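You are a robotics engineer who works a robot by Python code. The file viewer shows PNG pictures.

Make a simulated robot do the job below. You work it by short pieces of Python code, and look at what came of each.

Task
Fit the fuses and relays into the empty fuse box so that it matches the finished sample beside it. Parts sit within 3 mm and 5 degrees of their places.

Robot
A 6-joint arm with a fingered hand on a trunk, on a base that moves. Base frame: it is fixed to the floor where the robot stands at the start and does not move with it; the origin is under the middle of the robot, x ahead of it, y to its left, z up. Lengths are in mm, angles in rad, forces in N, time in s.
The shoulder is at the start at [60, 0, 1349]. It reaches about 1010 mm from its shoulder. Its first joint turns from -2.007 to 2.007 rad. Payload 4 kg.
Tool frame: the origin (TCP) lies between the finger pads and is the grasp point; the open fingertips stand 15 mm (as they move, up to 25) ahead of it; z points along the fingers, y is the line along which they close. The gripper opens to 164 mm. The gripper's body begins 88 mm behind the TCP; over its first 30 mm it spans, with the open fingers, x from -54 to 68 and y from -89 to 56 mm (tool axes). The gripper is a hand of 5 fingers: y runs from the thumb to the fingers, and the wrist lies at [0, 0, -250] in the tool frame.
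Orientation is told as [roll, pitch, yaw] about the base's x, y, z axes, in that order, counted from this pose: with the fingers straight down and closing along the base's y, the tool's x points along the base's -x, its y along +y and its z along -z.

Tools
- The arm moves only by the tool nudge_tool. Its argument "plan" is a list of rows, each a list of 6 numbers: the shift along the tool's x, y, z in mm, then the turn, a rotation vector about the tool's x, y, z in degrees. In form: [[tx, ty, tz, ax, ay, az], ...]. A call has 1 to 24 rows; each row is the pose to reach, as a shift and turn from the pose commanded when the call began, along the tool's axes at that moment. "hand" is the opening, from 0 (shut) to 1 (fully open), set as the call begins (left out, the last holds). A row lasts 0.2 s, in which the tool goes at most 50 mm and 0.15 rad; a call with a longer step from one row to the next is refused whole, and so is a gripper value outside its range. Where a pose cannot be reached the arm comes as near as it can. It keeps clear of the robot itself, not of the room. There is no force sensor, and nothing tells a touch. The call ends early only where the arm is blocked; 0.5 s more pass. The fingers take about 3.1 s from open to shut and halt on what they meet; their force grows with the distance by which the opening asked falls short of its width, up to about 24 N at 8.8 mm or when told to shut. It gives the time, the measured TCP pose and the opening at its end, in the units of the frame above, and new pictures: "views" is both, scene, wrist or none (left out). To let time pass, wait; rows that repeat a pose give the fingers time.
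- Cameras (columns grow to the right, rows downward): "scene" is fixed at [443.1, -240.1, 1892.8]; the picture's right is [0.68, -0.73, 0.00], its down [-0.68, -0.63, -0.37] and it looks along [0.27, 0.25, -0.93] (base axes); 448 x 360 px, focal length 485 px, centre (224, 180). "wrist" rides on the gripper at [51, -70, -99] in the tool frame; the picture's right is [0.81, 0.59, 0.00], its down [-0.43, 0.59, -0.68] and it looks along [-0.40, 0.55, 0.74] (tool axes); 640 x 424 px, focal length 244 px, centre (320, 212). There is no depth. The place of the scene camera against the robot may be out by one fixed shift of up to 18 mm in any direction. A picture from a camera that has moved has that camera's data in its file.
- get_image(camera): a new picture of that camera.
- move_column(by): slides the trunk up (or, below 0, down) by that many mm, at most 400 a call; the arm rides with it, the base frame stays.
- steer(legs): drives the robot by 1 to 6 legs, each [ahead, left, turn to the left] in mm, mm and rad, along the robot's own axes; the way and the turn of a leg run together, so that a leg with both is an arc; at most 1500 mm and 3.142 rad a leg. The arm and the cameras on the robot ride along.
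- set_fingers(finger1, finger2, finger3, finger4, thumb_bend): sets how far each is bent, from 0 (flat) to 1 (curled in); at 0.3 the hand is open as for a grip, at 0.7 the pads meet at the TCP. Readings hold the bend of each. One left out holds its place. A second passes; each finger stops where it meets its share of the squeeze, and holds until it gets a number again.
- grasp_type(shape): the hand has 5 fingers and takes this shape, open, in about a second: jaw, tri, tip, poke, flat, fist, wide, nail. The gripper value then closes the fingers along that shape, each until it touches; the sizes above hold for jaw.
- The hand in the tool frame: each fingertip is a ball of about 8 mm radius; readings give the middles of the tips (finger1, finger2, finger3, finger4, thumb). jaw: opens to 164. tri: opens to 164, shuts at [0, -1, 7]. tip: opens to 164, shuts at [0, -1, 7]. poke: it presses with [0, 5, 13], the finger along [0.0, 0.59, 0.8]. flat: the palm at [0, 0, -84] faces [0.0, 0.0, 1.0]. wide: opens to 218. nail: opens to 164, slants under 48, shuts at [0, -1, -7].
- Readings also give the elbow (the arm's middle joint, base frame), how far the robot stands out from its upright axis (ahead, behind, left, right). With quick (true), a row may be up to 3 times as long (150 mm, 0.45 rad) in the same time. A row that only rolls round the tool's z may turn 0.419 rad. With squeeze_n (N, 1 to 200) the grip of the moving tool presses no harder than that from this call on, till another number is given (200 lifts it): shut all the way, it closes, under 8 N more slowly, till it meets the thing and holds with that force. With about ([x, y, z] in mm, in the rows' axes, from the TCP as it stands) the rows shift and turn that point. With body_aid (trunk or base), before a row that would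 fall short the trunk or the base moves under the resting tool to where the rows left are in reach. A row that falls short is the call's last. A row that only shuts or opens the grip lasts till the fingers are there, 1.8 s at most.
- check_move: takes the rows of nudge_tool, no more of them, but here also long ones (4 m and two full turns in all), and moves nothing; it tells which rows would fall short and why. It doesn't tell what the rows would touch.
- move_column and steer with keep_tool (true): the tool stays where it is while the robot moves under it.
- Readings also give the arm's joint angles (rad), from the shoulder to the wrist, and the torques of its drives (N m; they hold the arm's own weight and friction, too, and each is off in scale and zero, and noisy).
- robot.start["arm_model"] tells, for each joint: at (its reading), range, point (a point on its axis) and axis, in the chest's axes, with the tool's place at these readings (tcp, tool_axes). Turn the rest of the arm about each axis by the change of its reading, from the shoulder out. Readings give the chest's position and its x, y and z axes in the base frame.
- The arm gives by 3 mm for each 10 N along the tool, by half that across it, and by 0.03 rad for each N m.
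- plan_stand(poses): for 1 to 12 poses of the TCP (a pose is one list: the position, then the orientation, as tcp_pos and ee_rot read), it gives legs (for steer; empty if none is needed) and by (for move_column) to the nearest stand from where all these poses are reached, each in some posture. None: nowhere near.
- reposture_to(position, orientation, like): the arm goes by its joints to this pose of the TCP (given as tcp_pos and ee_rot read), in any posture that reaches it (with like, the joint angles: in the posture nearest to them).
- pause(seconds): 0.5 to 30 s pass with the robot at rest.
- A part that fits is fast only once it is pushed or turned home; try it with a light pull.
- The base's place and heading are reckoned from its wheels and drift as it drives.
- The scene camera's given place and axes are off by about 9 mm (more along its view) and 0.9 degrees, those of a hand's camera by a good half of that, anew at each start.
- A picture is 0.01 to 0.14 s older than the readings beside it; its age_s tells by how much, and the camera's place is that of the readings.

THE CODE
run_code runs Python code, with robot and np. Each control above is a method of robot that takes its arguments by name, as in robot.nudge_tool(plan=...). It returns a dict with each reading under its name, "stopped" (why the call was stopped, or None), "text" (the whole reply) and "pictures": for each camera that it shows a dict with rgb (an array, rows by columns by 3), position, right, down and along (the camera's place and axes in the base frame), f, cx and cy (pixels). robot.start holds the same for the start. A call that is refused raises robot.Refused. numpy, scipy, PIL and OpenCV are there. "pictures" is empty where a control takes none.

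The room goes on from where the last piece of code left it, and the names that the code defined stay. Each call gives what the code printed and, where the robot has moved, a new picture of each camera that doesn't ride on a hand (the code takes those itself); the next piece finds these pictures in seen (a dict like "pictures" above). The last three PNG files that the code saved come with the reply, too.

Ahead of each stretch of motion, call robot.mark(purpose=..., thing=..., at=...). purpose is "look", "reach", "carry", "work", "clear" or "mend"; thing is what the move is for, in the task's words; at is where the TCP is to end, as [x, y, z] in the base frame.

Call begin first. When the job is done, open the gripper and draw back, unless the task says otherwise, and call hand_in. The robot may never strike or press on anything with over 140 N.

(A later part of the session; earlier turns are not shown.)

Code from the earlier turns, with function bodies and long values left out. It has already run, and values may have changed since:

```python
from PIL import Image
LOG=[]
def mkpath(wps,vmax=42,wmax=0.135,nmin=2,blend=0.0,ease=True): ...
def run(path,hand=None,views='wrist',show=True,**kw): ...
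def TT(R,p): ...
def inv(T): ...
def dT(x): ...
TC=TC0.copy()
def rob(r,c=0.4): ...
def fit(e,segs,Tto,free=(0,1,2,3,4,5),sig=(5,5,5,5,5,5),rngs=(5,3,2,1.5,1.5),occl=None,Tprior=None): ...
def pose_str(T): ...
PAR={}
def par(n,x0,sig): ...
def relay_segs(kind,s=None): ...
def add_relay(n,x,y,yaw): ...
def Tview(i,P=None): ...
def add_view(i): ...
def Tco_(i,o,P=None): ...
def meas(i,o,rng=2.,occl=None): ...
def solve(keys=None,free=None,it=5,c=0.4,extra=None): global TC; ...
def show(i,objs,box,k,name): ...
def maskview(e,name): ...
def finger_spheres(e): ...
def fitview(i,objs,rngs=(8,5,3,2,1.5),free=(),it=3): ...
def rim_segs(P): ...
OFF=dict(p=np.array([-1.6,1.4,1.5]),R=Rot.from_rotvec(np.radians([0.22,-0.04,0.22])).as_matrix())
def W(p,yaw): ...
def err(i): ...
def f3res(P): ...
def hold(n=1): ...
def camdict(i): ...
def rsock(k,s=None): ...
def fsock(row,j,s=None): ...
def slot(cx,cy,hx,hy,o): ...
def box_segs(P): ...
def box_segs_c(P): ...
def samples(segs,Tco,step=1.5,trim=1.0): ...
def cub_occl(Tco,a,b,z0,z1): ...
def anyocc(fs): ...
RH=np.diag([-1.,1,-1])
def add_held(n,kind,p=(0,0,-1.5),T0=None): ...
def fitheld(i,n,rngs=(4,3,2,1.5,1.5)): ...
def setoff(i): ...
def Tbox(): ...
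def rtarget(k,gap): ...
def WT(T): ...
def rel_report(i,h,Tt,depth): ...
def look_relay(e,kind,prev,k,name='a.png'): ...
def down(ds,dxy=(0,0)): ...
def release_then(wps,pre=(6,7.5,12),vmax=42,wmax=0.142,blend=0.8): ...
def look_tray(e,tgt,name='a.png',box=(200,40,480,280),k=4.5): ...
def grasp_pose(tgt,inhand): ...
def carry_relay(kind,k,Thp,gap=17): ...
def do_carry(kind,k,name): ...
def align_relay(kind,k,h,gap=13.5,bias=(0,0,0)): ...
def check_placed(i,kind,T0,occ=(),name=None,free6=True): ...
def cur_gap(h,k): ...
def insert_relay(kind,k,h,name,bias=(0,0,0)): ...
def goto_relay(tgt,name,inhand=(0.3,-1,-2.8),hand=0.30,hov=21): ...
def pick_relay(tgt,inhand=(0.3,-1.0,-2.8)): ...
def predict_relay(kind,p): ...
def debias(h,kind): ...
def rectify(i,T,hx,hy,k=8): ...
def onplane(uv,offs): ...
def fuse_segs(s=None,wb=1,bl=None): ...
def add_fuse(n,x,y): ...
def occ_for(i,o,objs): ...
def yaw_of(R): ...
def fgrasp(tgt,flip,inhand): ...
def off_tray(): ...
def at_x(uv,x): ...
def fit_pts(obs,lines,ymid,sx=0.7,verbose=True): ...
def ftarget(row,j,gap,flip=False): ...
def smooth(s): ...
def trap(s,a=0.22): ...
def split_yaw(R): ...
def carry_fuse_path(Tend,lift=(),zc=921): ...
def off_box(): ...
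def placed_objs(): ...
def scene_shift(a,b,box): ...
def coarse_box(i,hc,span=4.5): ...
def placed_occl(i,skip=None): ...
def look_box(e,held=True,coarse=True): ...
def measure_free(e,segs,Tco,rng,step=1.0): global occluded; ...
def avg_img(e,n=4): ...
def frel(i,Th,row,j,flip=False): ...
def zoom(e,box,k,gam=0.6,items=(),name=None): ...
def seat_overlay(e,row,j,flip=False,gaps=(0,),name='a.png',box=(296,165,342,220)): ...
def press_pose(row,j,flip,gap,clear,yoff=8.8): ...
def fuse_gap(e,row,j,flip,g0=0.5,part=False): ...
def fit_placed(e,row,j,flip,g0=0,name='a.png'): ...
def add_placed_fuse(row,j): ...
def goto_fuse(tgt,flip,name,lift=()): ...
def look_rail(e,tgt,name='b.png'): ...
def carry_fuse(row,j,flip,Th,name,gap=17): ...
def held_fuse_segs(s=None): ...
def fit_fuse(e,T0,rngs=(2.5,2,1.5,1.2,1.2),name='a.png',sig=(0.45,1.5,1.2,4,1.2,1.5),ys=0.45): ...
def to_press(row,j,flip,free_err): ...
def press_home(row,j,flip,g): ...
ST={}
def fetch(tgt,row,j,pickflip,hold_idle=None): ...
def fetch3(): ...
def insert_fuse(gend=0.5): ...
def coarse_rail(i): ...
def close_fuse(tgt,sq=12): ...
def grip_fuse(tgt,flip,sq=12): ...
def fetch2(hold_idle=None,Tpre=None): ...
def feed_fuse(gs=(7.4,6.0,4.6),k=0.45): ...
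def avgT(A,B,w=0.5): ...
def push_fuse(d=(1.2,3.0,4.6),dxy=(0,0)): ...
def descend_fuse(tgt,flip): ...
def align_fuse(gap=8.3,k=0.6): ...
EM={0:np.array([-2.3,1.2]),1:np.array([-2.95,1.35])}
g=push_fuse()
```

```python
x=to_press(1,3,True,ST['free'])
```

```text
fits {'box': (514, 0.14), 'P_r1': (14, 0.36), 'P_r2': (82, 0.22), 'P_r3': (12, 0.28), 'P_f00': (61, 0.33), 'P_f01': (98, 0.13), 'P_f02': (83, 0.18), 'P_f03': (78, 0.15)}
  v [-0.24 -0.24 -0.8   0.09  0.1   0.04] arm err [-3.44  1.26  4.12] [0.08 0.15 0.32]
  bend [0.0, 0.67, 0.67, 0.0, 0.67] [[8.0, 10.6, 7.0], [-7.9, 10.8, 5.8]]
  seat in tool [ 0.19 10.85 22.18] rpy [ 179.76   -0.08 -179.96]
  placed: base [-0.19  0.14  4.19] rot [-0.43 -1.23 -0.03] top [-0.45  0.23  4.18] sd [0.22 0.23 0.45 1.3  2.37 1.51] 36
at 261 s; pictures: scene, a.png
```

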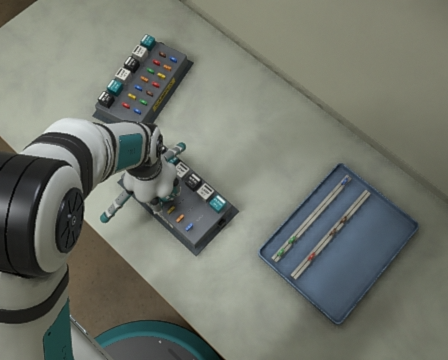

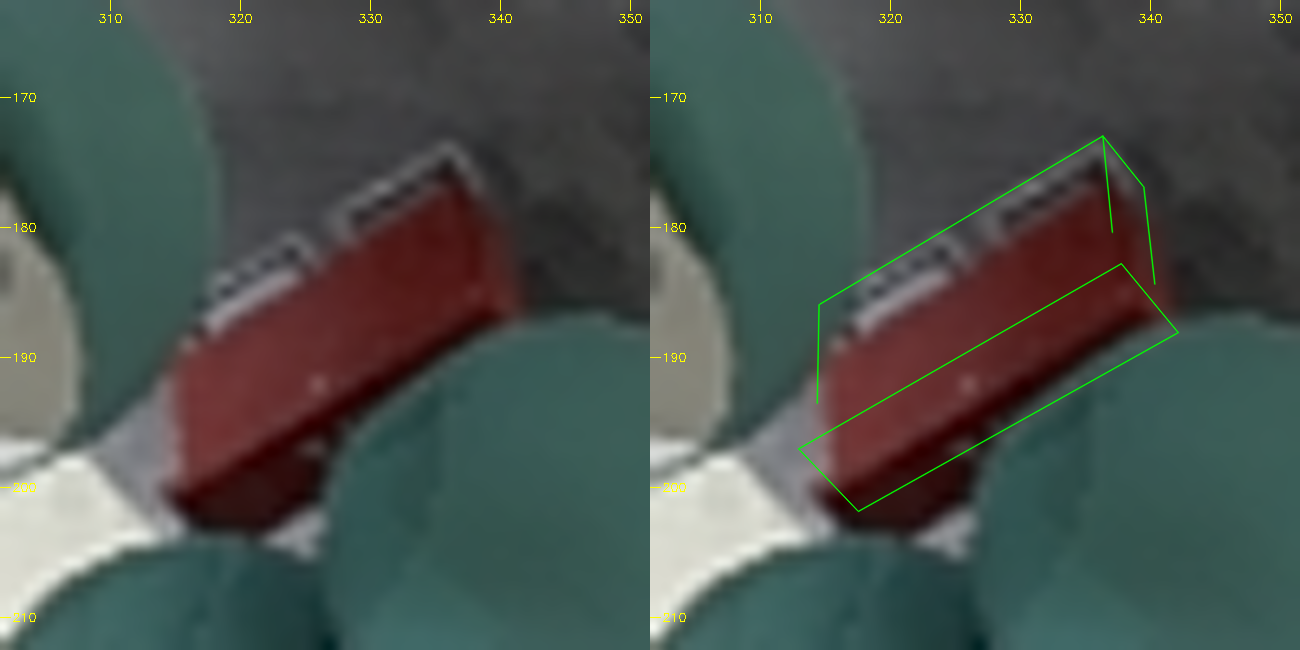

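```python
press_home(1,3,True,4)
```

```text
fits {'box': (488, 0.18), 'P_r2': (84, 0.24), 'P_f00': (59, 0.26), 'P_f16': (7, 0.5), 'P_f01': (112, 0.21), 'P_f02': (94, 0.17), 'P_f03': (83, 0.1)}
  v [ 0.54 -0.67  0.3   0.09  0.08  0.04] arm err [-2.71  1.09  9.62] [-0.03 -0.15  0.27]
  pressed: tool over box 24.31 tips [[7.3, 9.7, 4.6], [-7.1, 8.6, 5.0]] tau [-11.81, -4.5] gap [ 0.01  0.   -1.01]
at 262 s; pictures: scene, b.png
```

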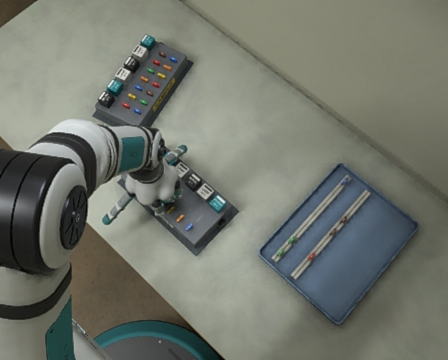

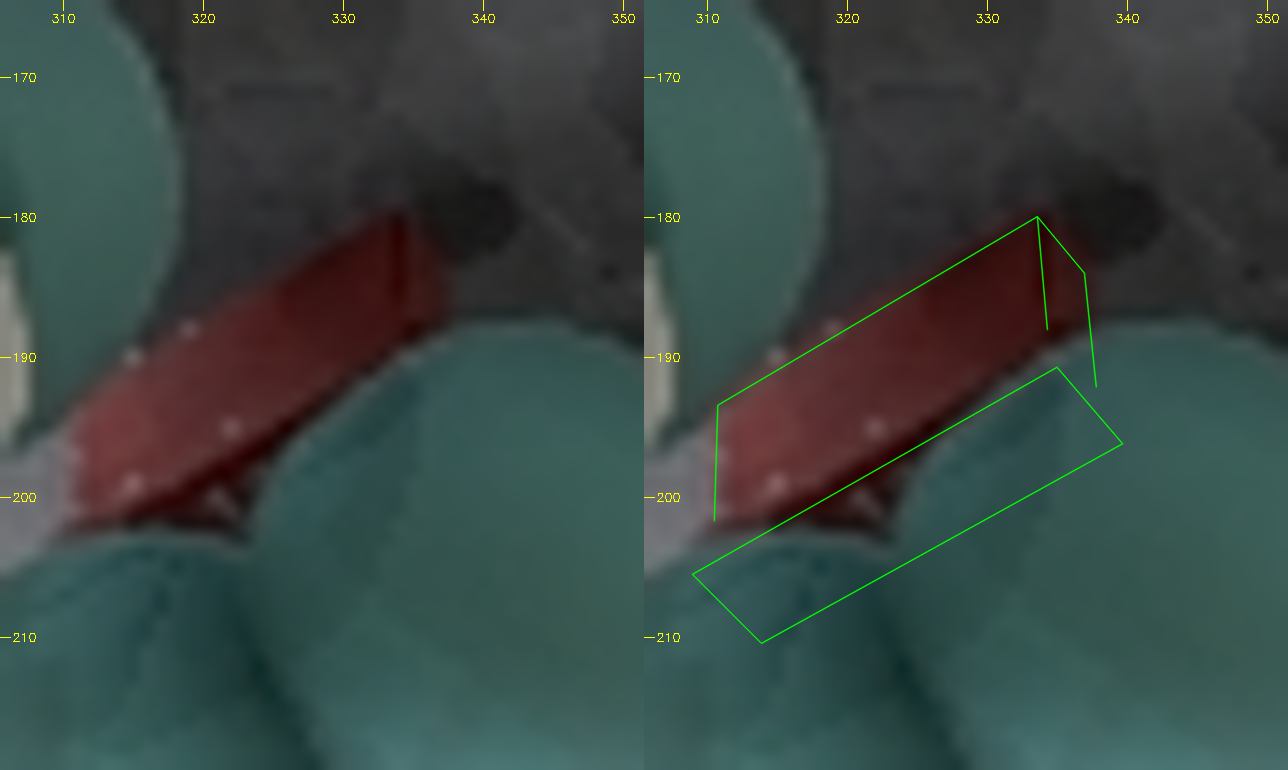

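```python
add_placed_fuse(1,3)
ok=fetch('f1_0',0,4,True);print(ok)
```

```text
#126 cmd [ 716.57 -164.85  866.46]
t 265.5 stop None tcp [713.5, -164.8, 868.0] rot [0.001, 0.002, 3.13] w 17.7
  tips [[112.7, -36.6, -10.4], [10.1, 14.0, 7.0], [-10.0, 13.9, 6.8], [-113.5, -37.0, -10.9], [0.2, -17.4, 7.1]] bend [0.0, 0.65, 0.66, 0.0, 0.66]
  q [0.049, 0.682, 0.0, 1.97, 0.002, 0.485, 1.531] tau [1.58, -20.01, -1.71, -5.73, 0.12, 0.03, 0.07] chest [177.5, -141.2, 1208.4] base [173.7, -143.3, 0.002]
14
  fits {'f1_0': (47, 0.25), 'f1_1': (86, 0.2), 'f2_1': (72, 0.2), 'r1': (102, 0.06), 'r2': (73, 0.13)}
  v [ 0.36  1.82 -0.19  0.06 -0.04 -0.07] arm err [-2.71 -0.7   2.4 ] [0.05 0.08 0.28]
  target in tool [ 0.52 -0.9  19.1 ] rpy [-180.      0.03    0.08]
  fits {'f1_0': (74, 0.26), 'f1_1': (96, 0.25), 'f2_1': (68, 0.17), 'r1': (100, 0.04), 'r2': (65, 0.07)}
  v [ 0.87  2.26  0.38  0.04 -0.    0.01] arm err [-3.15 -0.82  3.23] [ 0.13 -0.02  0.41]
  target in tool [ 1.08 -1.19  3.23] rpy [179.92  -0.1    0.12]
  tips [[103.9, -34.5, -3.4], [5.7, 7.2, 7.8], [-5.9, 7.1, 5.8], [-104.1, -34.2, -2.1], [-0.1, -7.7, 5.1]]
  held [1.15 0.16 0.36] rpy [ 177.15   -0.72 -179.51] sd [0.23 0.33 0.51 1.47 0.86 1.28] n 35 med 0.12 ymid -0.27 -0.12 tip [ 1.39 -0.76 18.84]
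#129 cmd [651.54  71.34 889.39]
t 273.4 stop None tcp [647.1, 72.0, 891.3] rot [0.019, 0.002, -0.015] w 3.5
  tips [[99.3, -33.3, -0.3], [5.7, 7.2, 7.8], [-5.9, 7.1, 5.8], [-100.5, -32.1, -0.6], [-0.1, -7.7, 5.1]] bend [0.16, 0.69, 0.7, 0.17, 0.69]
  q [-0.466, 0.6, 0.0, 2.037, 0.04, 0.496, -1.126] tau [1.03, -19.16, -2.01, -6.08, -0.01, 0.07, 0.15] chest [176.8, -140.2, 1209.4] base [173.8, -143.3, 0.002]
  fits {'box': (466, 0.19), 'P_r0': (22, 0.29), 'P_r2': (21, 0.2), 'P_r3': (25, 0.27), 'P_r5': (80, 0.07), 'P_f16': (96, 0.26), 'P_f15': (98, 0.12), 'P_f14': (88, 0.15), 'P_f13': (79, 0.31)}
  v [-1.11  0.23 -0.35 -0.01  0.06  0.02] arm err [-2.95  0.61  3.  ] [0.11 0.11 0.03]
  held [ 1.06  0.08 -0.14] rpy [ 177.01   -0.67 -179.44] sd [0.26 0.32 0.46 1.49 1.04 1.21] n 37 med 0.18 ymid -0.27 0.0 tip [ 1.29 -0.88 18.33]
  fuse vs seat: top [-0.36 -0.28 12.41] blades [-0.63 -0.9  12.42] rpy [-1.93  0.79 -0.77]
True
at 273 s; pictures: scene, b.png, c.png, a.png
```

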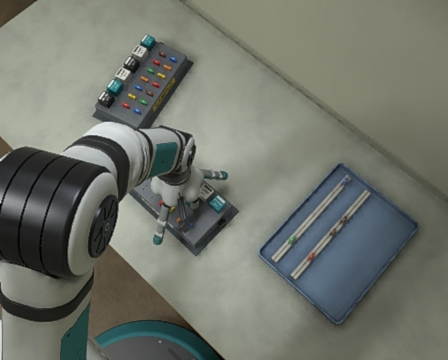

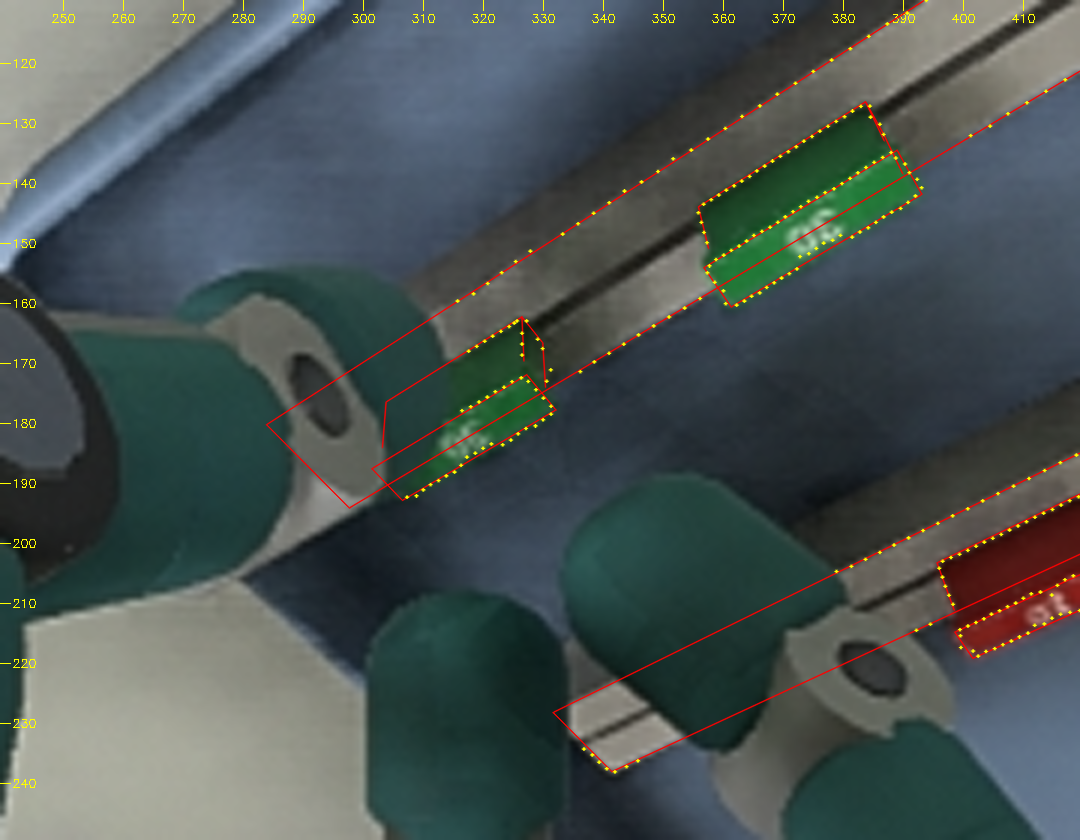

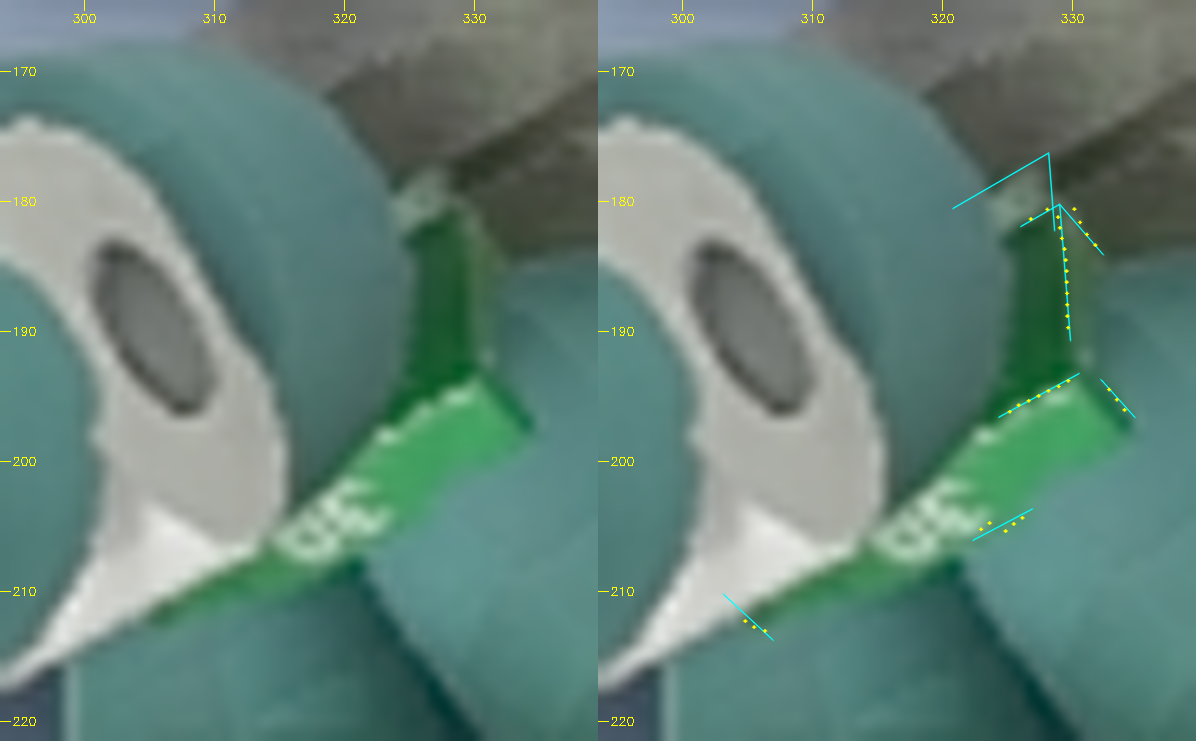

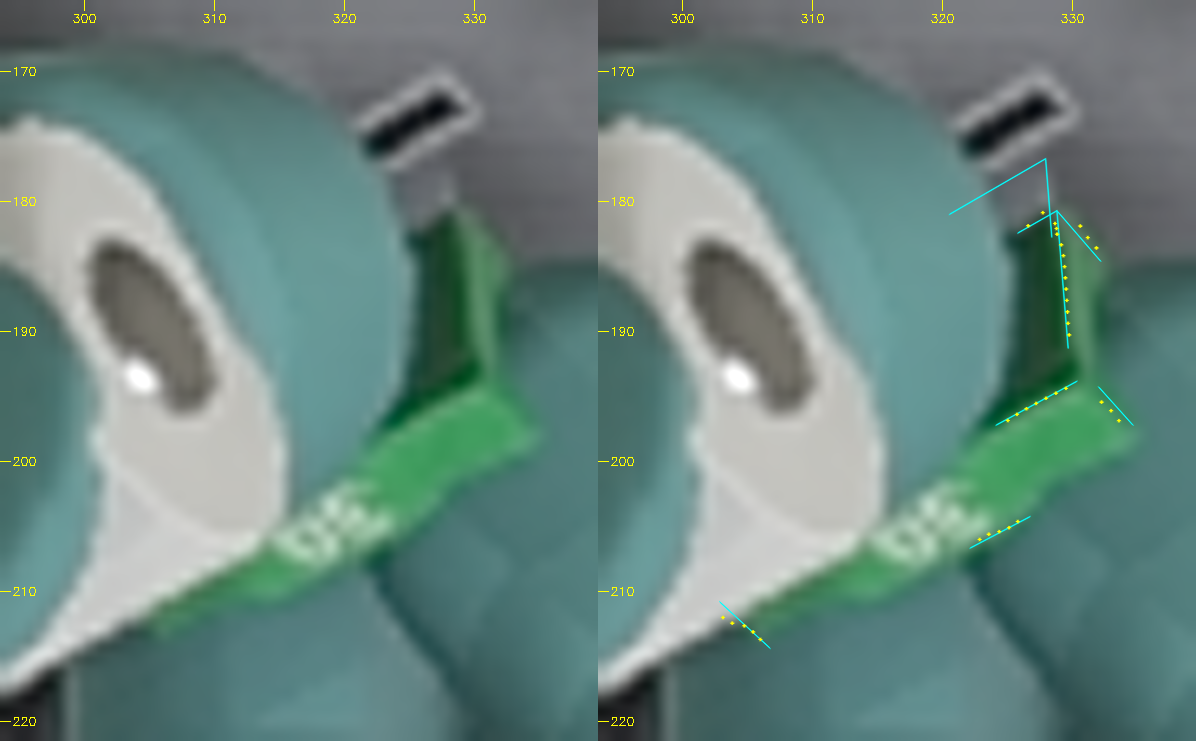

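```python
EM[0]=np.array([-2.4,0.9]);align_fuse()
```

```text
fits {'box': (450, 0.19), 'P_r0': (22, 0.28), 'P_r2': (24, 0.19), 'P_r3': (24, 0.27), 'P_r5': (85, 0.07), 'P_f16': (122, 0.21), 'P_f15': (102, 0.16), 'P_f14': (89, 0.15), 'P_f13': (80, 0.34)}
  v [ 1.22 -1.2  -0.2   0.05  0.07  0.02] arm err [-2.62  0.91  2.49] [ 0.19 -0.04  0.09]
  fuse vs seat: top [0.11 0.18 7.78] blades [0.16 0.21 7.78] rpy [ 0.08 -0.16  0.06]
  held [ 1.3   0.   -0.26] rpy [ 177.35   -0.54 -179.65] sd [0.24 0.34 0.5  1.44 0.96 1.2 ] n 36 med 0.08 ymid -0.27 0.04 tip [ 1.48 -0.85 18.22]
  fuse vs seat: top [-0.13  0.1   7.89] blades [-0.03  0.23  7.89] rpy [ 0.42 -0.29  0.26]
[[99.3, -33.3, -0.3], [5.7, 7.2, 7.8], [-5.9, 7.1, 5.8], [-100.5, -32.1, -0.6], [-0.1, -7.7, 5.1]]
at 274 s; pictures: scene, a.png, b.png
```

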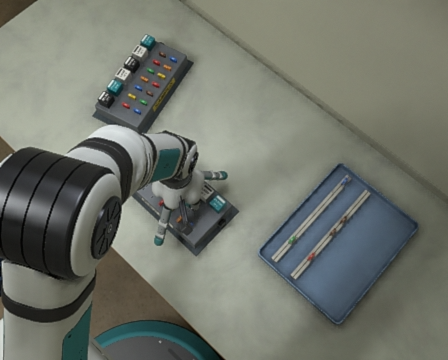

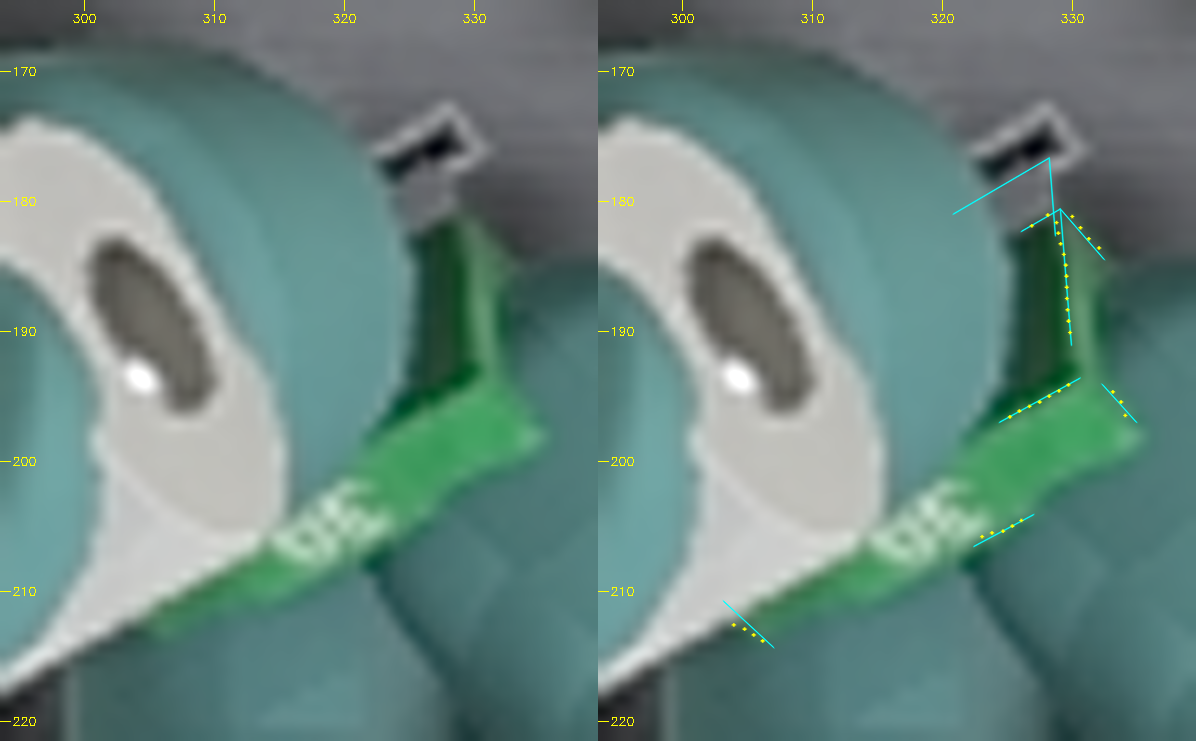

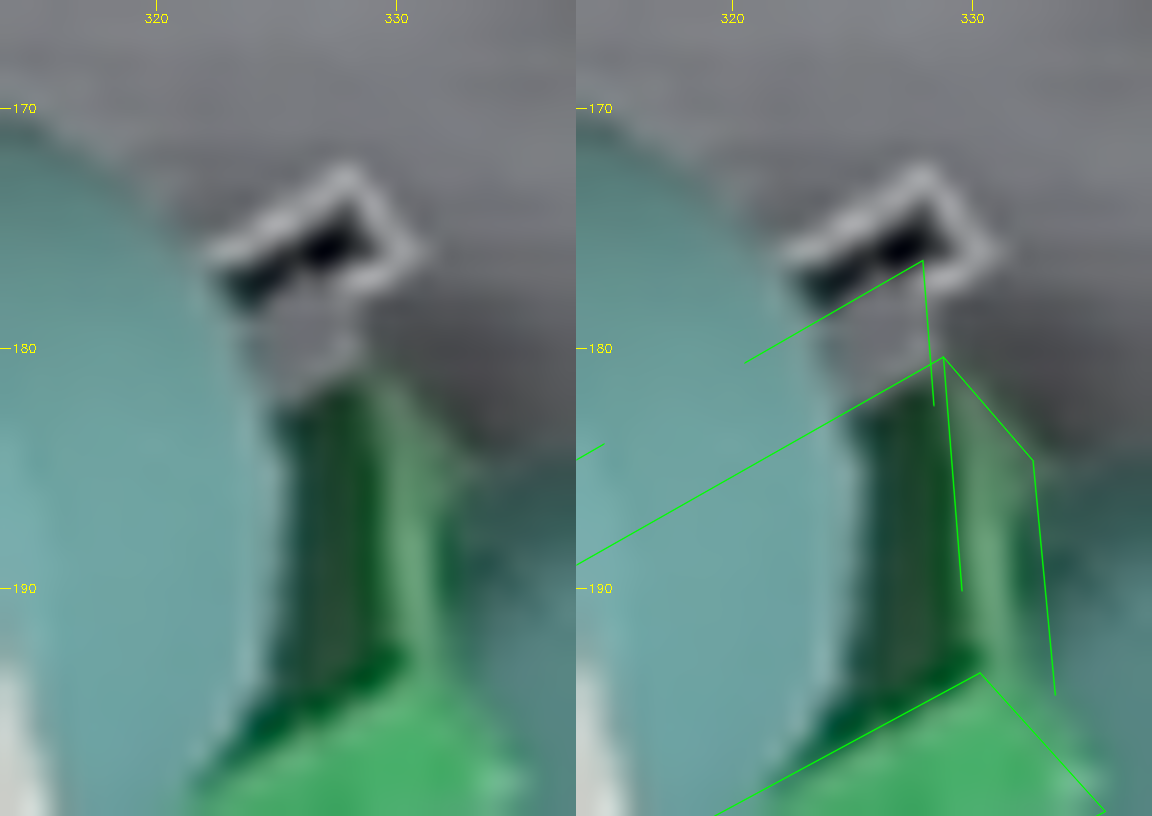

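```python
ST['Th']=avgT(ST['Th'],ST['Th2'],0.6)
g=feed_fuse(gs=(7.0,5.8,4.6),k=0.75);print(g)
if g<5.85: g=push_fuse();print(g)
```

```text
fits {'box': (453, 0.22), 'P_r0': (22, 0.23), 'P_r2': (23, 0.19), 'P_r3': (25, 0.3), 'P_r5': (86, 0.06), 'P_f16': (106, 0.14), 'P_f15': (104, 0.15), 'P_f02': (6, 0.34), 'P_f14': (91, 0.16), 'P_f13': (80, 0.35)}
  v [-0.62 -0.35 -0.34 -0.01  0.    0.02] arm err [-2.62  0.96  3.81] [0.11 0.17 0.27]
  fed: tool over box 17.62 tips [[99.3, -33.3, -0.3], [5.7, 7.2, 7.8], [-5.9, 7.1, 5.8], [-100.5, -32.1, -0.6], [-0.1, -7.7, 5.1]] tau [-19.37, -6.12] [-17.59, -5.61]
  fuse vs seat: top [-0.05  0.06  5.93] blades [-0.12  0.03  5.93] rpy [-0.09  0.21  0.18]
  held [ 1.28 -0.13 -0.73] rpy [ 178.52   -0.97 -179.75] sd [0.24 0.33 0.49 1.41 0.98 1.2 ] n 38 med 0.08 ymid -0.27 0.04 tip [ 1.59 -0.6  17.76]
  fuse vs seat: top [-0.13 -0.13  6.44] blades [-0.32  0.26  6.44] rpy [1.22 0.58 0.38]
6.183956907271096
at 275 s; pictures: scene, b.png
```

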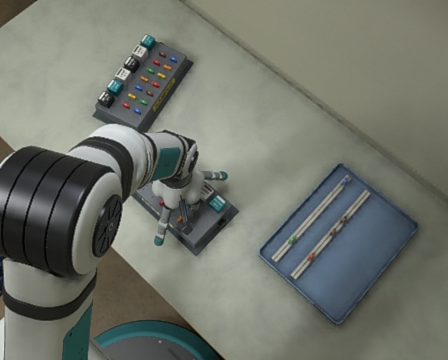

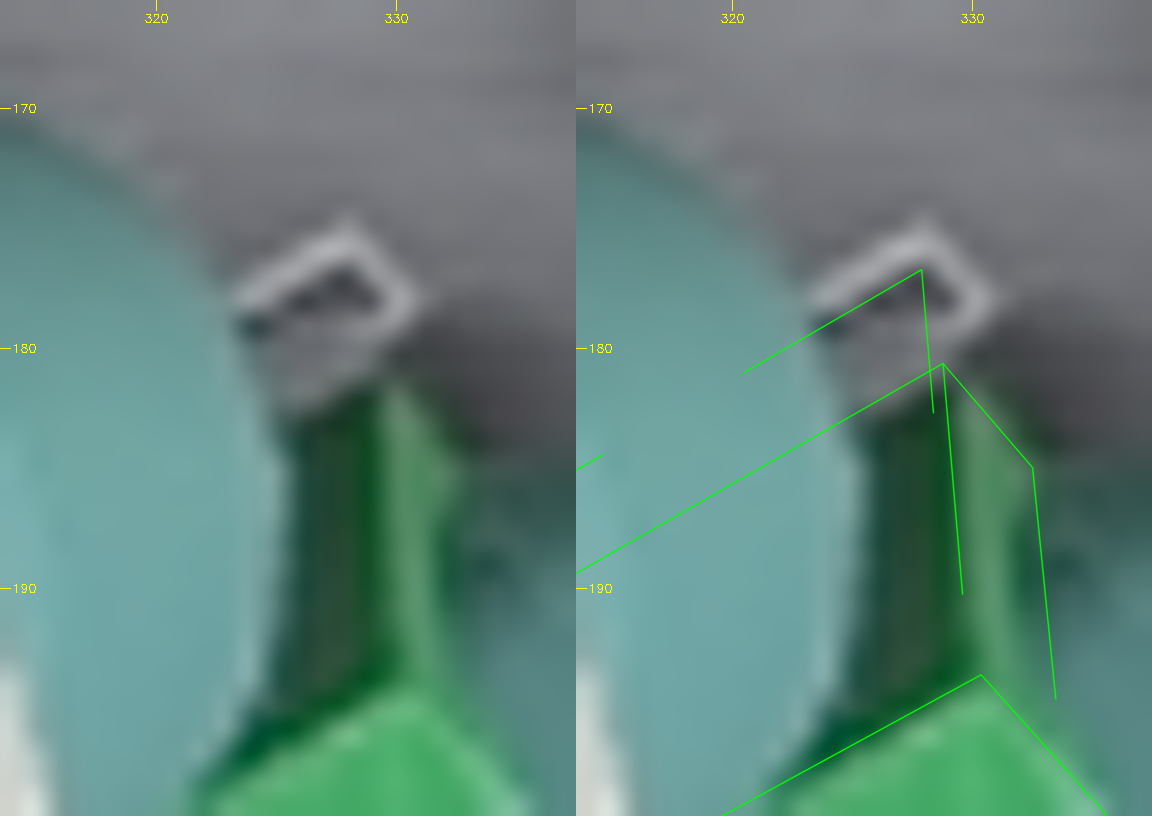

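```python
g=push_fuse(d=(1.3,3.3,5.2),dxy=(0.1,-0.1));print(g)
```

```text
fits {'box': (445, 0.24), 'P_r0': (22, 0.26), 'P_r2': (25, 0.23), 'P_r3': (24, 0.29), 'P_r5': (87, 0.07), 'P_f16': (118, 0.18), 'P_f15': (107, 0.18), 'P_f02': (7, 0.27), 'P_f14': (92, 0.16), 'P_f13': (82, 0.34)}
  v [-0.84  0.41 -1.12 -0.04  0.03  0.05] arm err [-2.77  1.11  6.26] [0.13 0.16 0.26]
  pushed: tool over box 14.87 tips [[99.3, -33.3, -0.3], [5.7, 7.1, 5.4], [-5.9, 7.1, 5.8], [-100.5, -32.1, -0.6], [-0.7, -7.2, 4.8]] tau [-15.83, -4.88]
  held [ 1.29  0.16 -1.09] rpy [ 178.11   -0.38 -179.82] sd [0.23 0.33 0.48 1.41 0.91 1.22] n 38 med 0.14 ymid -0.05 0.04 tip [ 1.42 -0.45 17.4 ]
  fuse vs seat: top [-0.2   0.19  4.06] blades [-0.2   0.46  4.06] rpy [ 0.83 -0.02  0.42]
4.062503180539776
at 276 s; pictures: scene, c.png
```

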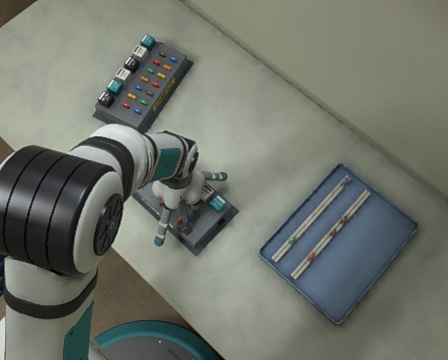

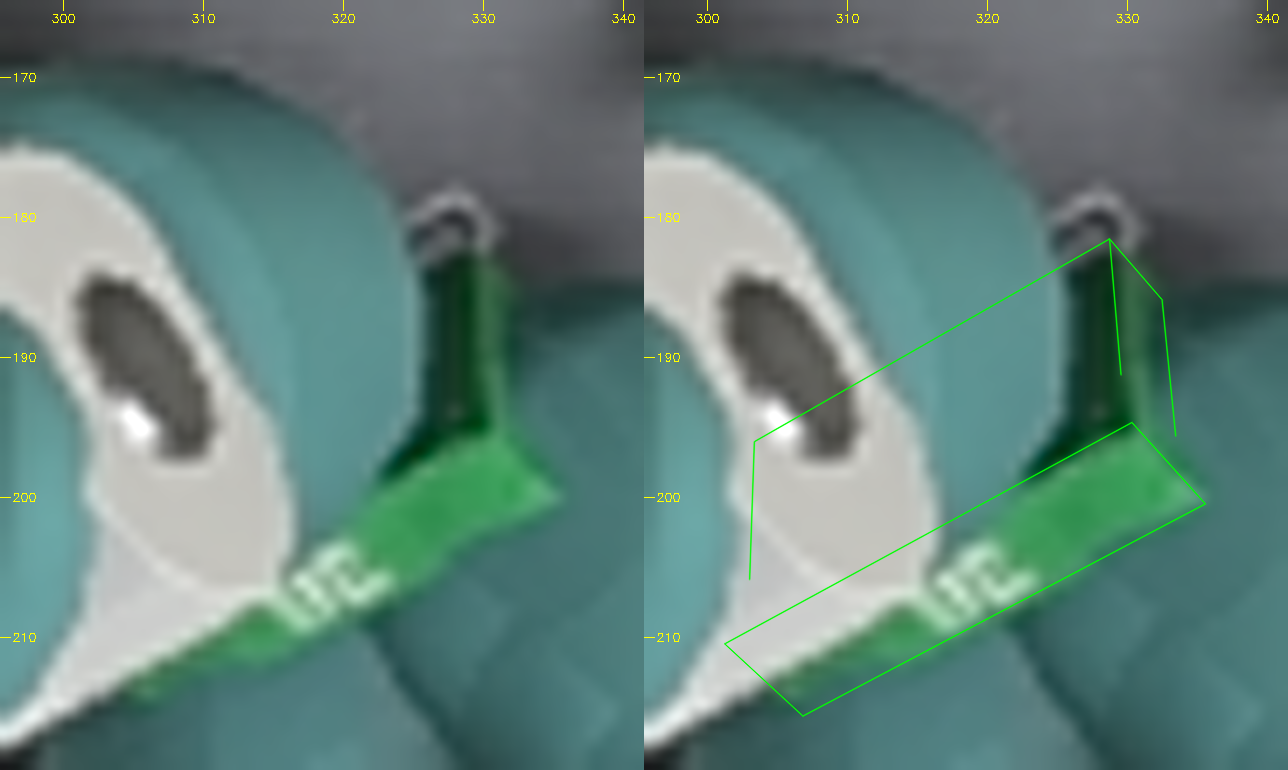

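```python
x=to_press(0,4,False,ST['free'])
```

```text
fits {'box': (494, 0.3), 'P_r0': (22, 0.32), 'P_r2': (11, 0.19), 'P_r3': (40, 0.14), 'P_r5': (39, 0.08), 'P_f16': (91, 0.22), 'P_f15': (86, 0.14), 'P_f14': (78, 0.14), 'P_f13': (71, 0.32)}
  v [-0.41 -0.41  0.98  0.12 -0.02  0.02] arm err [-3.12  0.93  3.17] [ 0.17 -0.27  0.27]
  bend [0.09, 0.68, 0.67, 0.0, 0.67] [[7.8, 11.2, 6.1], [-7.6, 11.7, 7.4]]
  seat in tool [-0.5  10.49 21.78] rpy [-179.97   -0.23 -179.82]
  placed: base [ 0.09 -0.02  1.95] rot [-4.03 -0.32  0.04] top [0.03 0.82 1.92] sd [0.21 0.23 0.57 1.6  2.22 1.48] 34
at 278 s; pictures: scene, a.png
```

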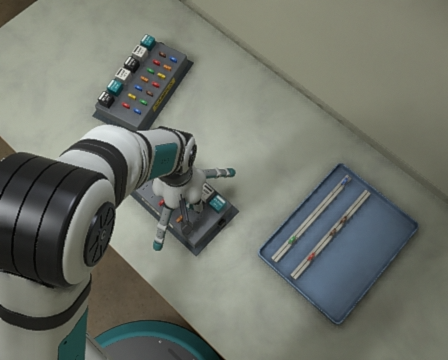

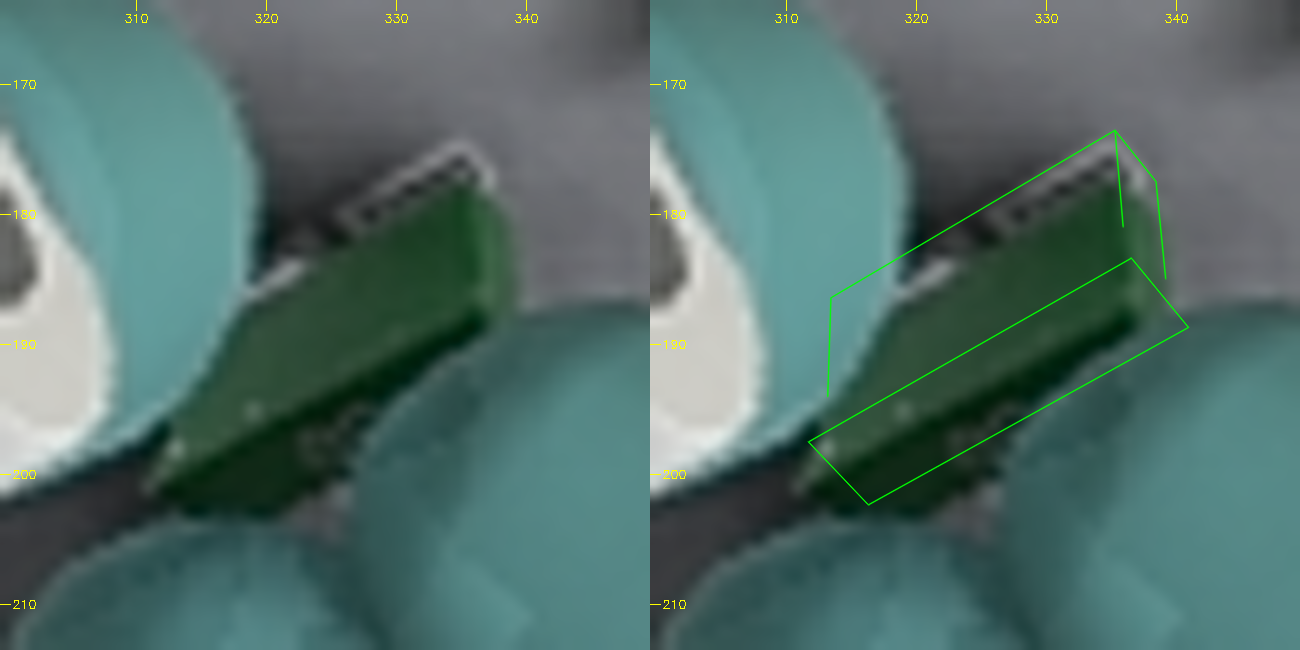

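```python
press_home(0,4,False,4)
```

```text
fits {'box': (445, 0.25), 'P_r0': (22, 0.31), 'P_r2': (11, 0.22), 'P_r3': (42, 0.19), 'P_r5': (44, 0.1), 'P_f16': (104, 0.29), 'P_f01': (6, 0.33), 'P_f15': (94, 0.16), 'P_f14': (84, 0.15), 'P_f13': (75, 0.38)}
  v [-0.87 -1.06  1.29  0.07 -0.01  0.05] arm err [-2.63  1.82  8.96] [ 0.4 -0.1  0.1]
  pressed: tool over box 24.58 tips [[8.4, 8.7, 4.5], [-7.4, 8.2, 4.8]] tau [-12.96, -3.36] gap [-0.05  0.05 -0.43]
at 279 s; pictures: scene, b.png
```

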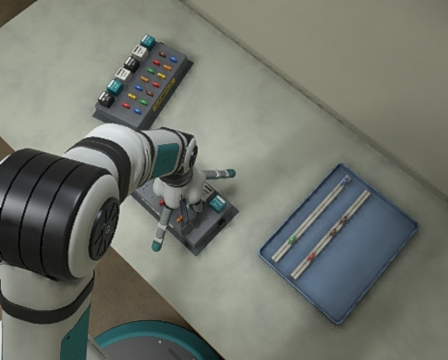

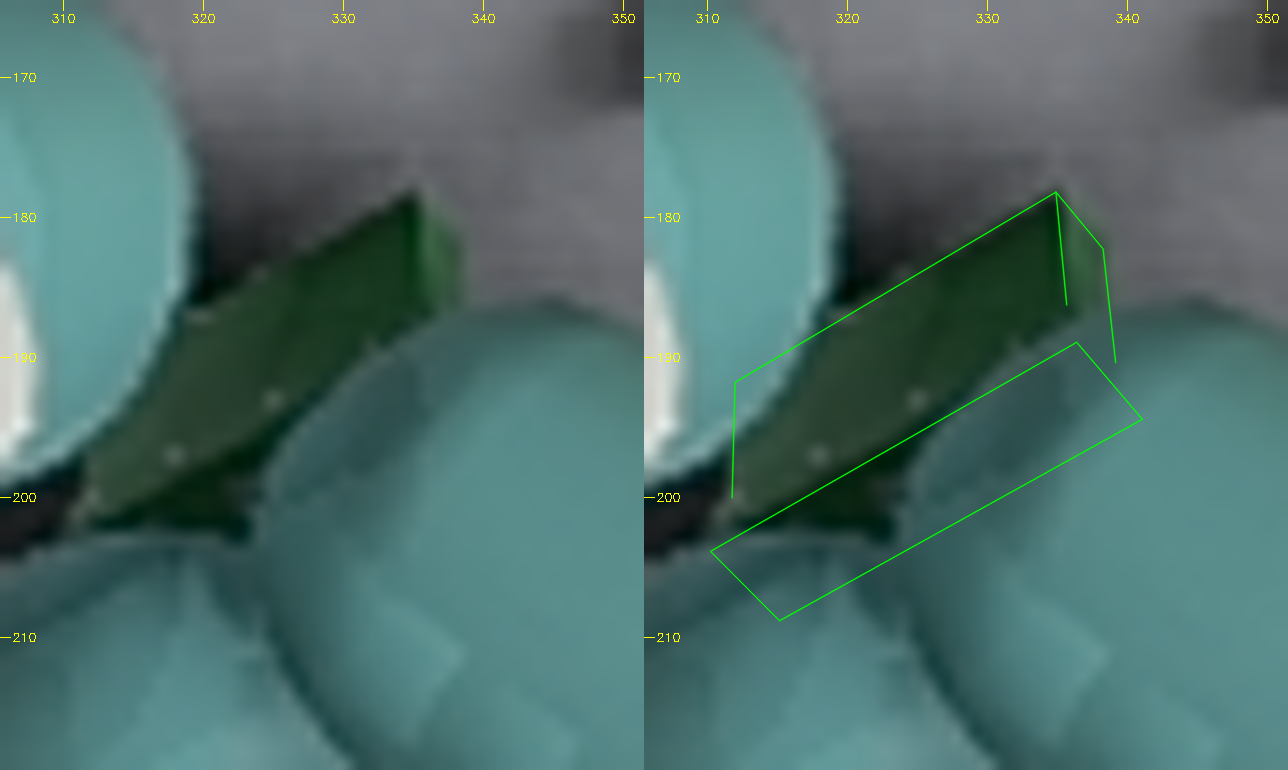

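```python
add_placed_fuse(0,4)
ok=fetch('f2_4',1,2,False);print(ok)
```

```text
#135 cmd [ 867.65 -220.63  866.41]
t 282.6 stop None tcp [865.2, -219.2, 869.5] rot [0.002, 0.001, -0.013] w 19.2
  tips [[113.0, -36.2, -10.4], [10.0, 13.7, 6.6], [-9.7, 14.0, 6.7], [-112.1, -36.4, -10.1], [-0.4, -17.6, 6.9]] bend [0.0, 0.66, 0.65, 0.0, 0.65]
  q [0.124, 0.979, 0.0, 1.358, 0.003, 0.803, -1.684] tau [0.4, -25.65, -2.17, -8.34, 0.03, -0.04, 0.14] chest [177.0, -141.7, 1208.9] base [173.7, -143.3, 0.002]
16
  fits {'f1_6': (51, 0.14), 'f2_1': (50, 0.18), 'f2_3': (86, 0.13), 'f2_4': (52, 0.16), 'r1': (116, 0.05), 'r2': (125, 0.07)}
  v [-1.16 -3.28  0.25  0.    0.03 -0.08] arm err [-1.33 -0.6   3.5 ] [ 0.17 -0.05  0.01]
  target in tool [ 0.91 -0.25 20.2 ] rpy [179.88  -0.1  179.81]
  fits {'f1_6': (57, 0.16), 'f2_3': (95, 0.13), 'f2_4': (83, 0.25), 'r1': (105, 0.07), 'r2': (134, 0.11)}
  v [-0.36 -1.   -0.82 -0.01 -0.01 -0.06] arm err [-0.93 -0.86  2.35] [ 0.21 -0.07  0.27]
  target in tool [0.44 0.25 1.26] rpy [ 179.96   -0.02 -179.74]
  tips [[105.2, -33.8, -3.9], [6.1, 7.6, 6.7], [-5.7, 7.9, 7.9], [-104.8, -34.6, -4.0], [0.0, -7.9, 5.7]]
  held [ 0.46  0.34 -0.08] rpy [ 174.55    0.26 -179.93] sd [0.24 0.34 0.5  1.87 0.98 1.28] n 37 med 0.21 ymid -0.08 0.21 tip [ 0.38 -1.42 18.33]
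#139 cmd [618.66 128.14 888.95]
t 291.8 stop None tcp [613.9, 128.9, 891.1] rot [0.018, 0.002, 3.129] w 99.7
  tips [[109.4, -35.9, -9.5], [6.5, 8.4, 8.4], [-6.0, 9.4, 8.3], [-111.5, -36.4, -10.0], [0.0, -6.1, 5.3]] bend [0.09, 0.68, 0.68, 0.0, 0.71]
  q [-0.625, 0.609, 0.0, 2.019, -0.026, 0.52, 2.229] tau [0.73, -18.69, -1.9, -6.39, -0.07, -0.08, 0.03] chest [177.1, -138.2, 1207.3] base [173.7, -143.3, 0.002]
  fits {'box': (375, 0.21), 'P_r1': (85, 0.08), 'P_r2': (7, 0.96), 'P_f00': (113, 0.33), 'P_f01': (98, 0.18), 'P_f02': (88, 0.23), 'P_f03': (79, 0.16), 'P_f04': (65, 0.44)}
  v [-0.13 -0.21 -0.14 -0.1   0.08  0.1 ] arm err [-3.9   0.88  3.16] [ 0.07 -0.08  0.23]
  held [0.35 1.06 0.51] rpy [-178.36    0.35 -179.99] sd [0.25 0.36 0.51 1.69 0.95 1.31] n 35 med 0.22 ymid 1.4 0.17 tip [ 0.23  1.59 19.  ]
  fuse vs seat: top [ 1.51  0.67 11.49] blades [ 1.6   1.51 11.51] rpy [ 2.62 -0.27 -0.04]
True
at 292 s; pictures: scene, b.png, c.png, a.png
```

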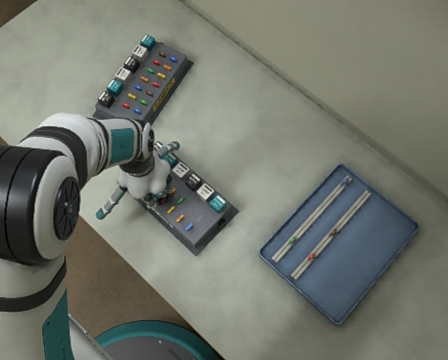

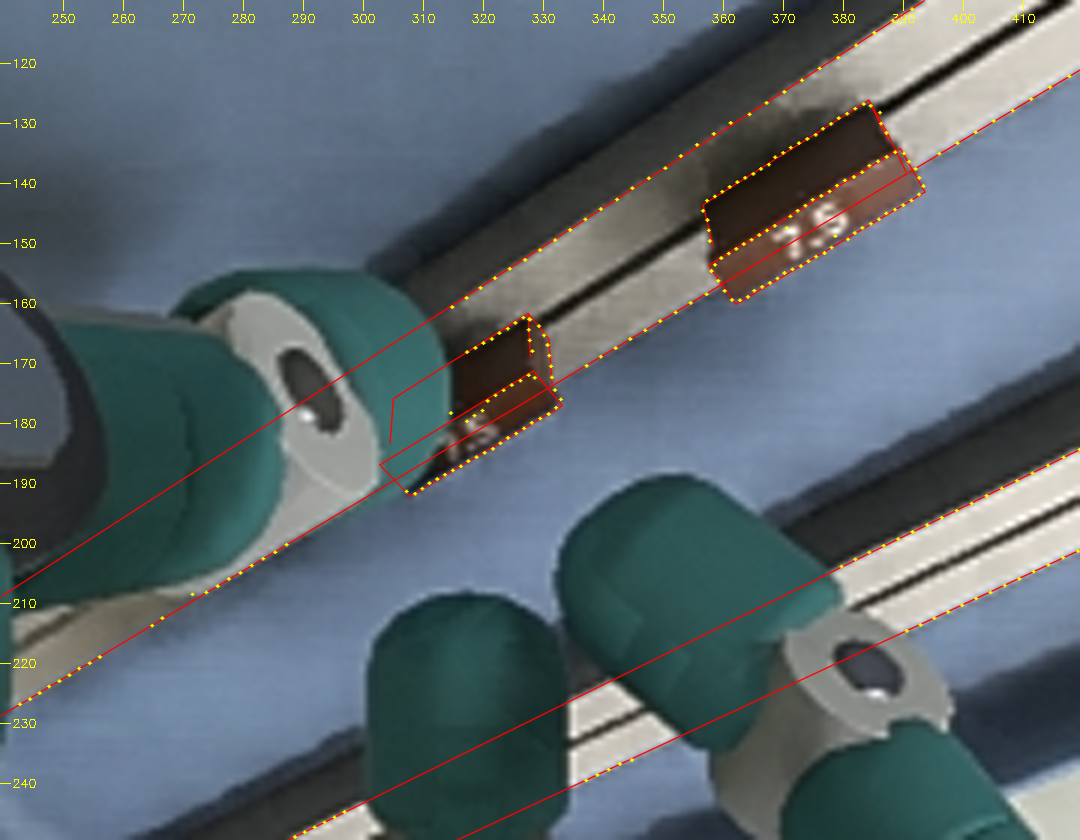

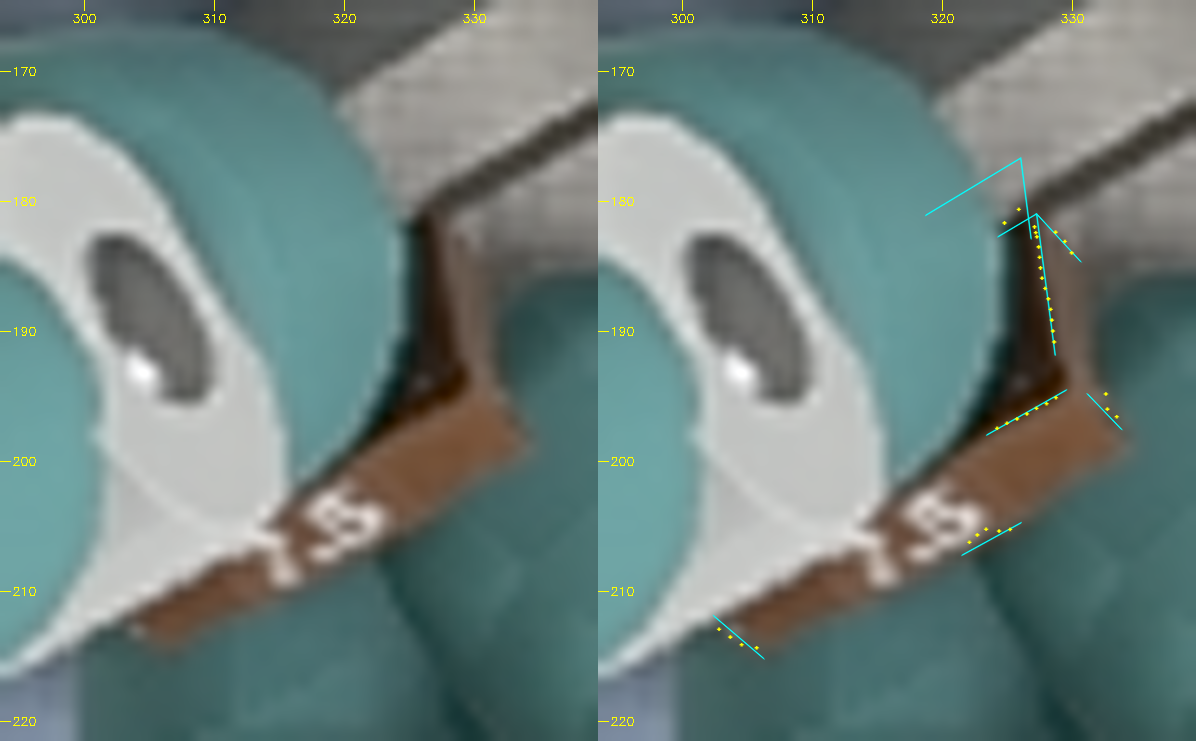

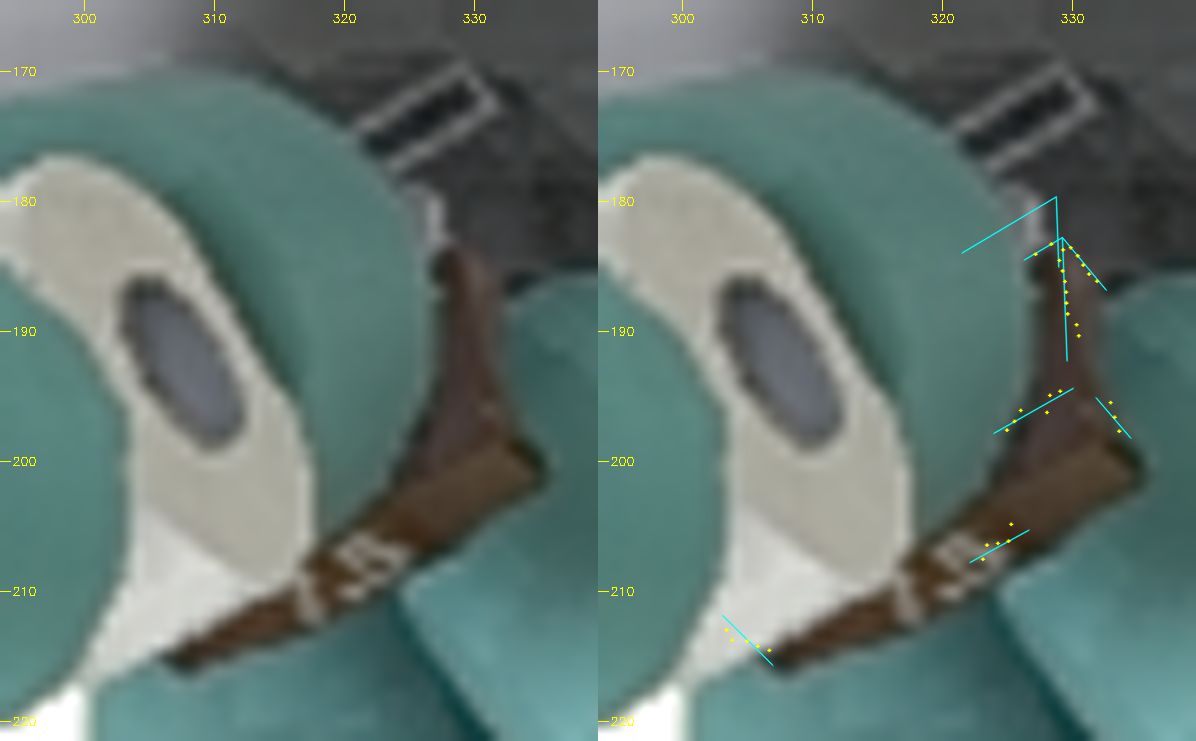

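```python
e=LOG[-1]
T0=TT(RH,[0.45,2.5,-0.1])@dT(np.array([0,0,0,-7.,0,0]));print(pose_str(T0))
T=fit_fuse(e,T0,rngs=(1.5,1.2,0.9,0.8));frel(e['i'],T,1,2,True);print([LOG[k]['r']['fingertips'][1:3]+LOG[k]['r']['fingertips'][4:] for k in (137,138,139)])
```

```text
[ 0.45  2.5  -0.1 ] rpy [ 173.    0. -180.]
  held [ 0.51  2.7  -0.3 ] rpy [ 169.3    -0.22 -179.54] sd [0.23 0.36 0.39 1.74 0.9  1.3 ] n 36 med 0.17 ymid 1.4 -0.01 tip [ 0.61 -0.73 17.88]
  fuse vs seat: top [ 1.35  2.3  12.32] blades [ 1.22 -0.83 12.59] rpy [-9.72  0.31 -0.48]
[[[6.1, 7.6, 6.7], [-5.7, 7.9, 7.9], [0.0, -7.9, 5.7]], [[6.5, 8.4, 8.4], [-6.0, 9.4, 8.3], [0.0, -6.1, 5.3]], [[6.5, 8.4, 8.4], [-6.0, 9.4, 8.3], [0.0, -6.1, 5.3]]]
at 292 s; pictures: a.png
```

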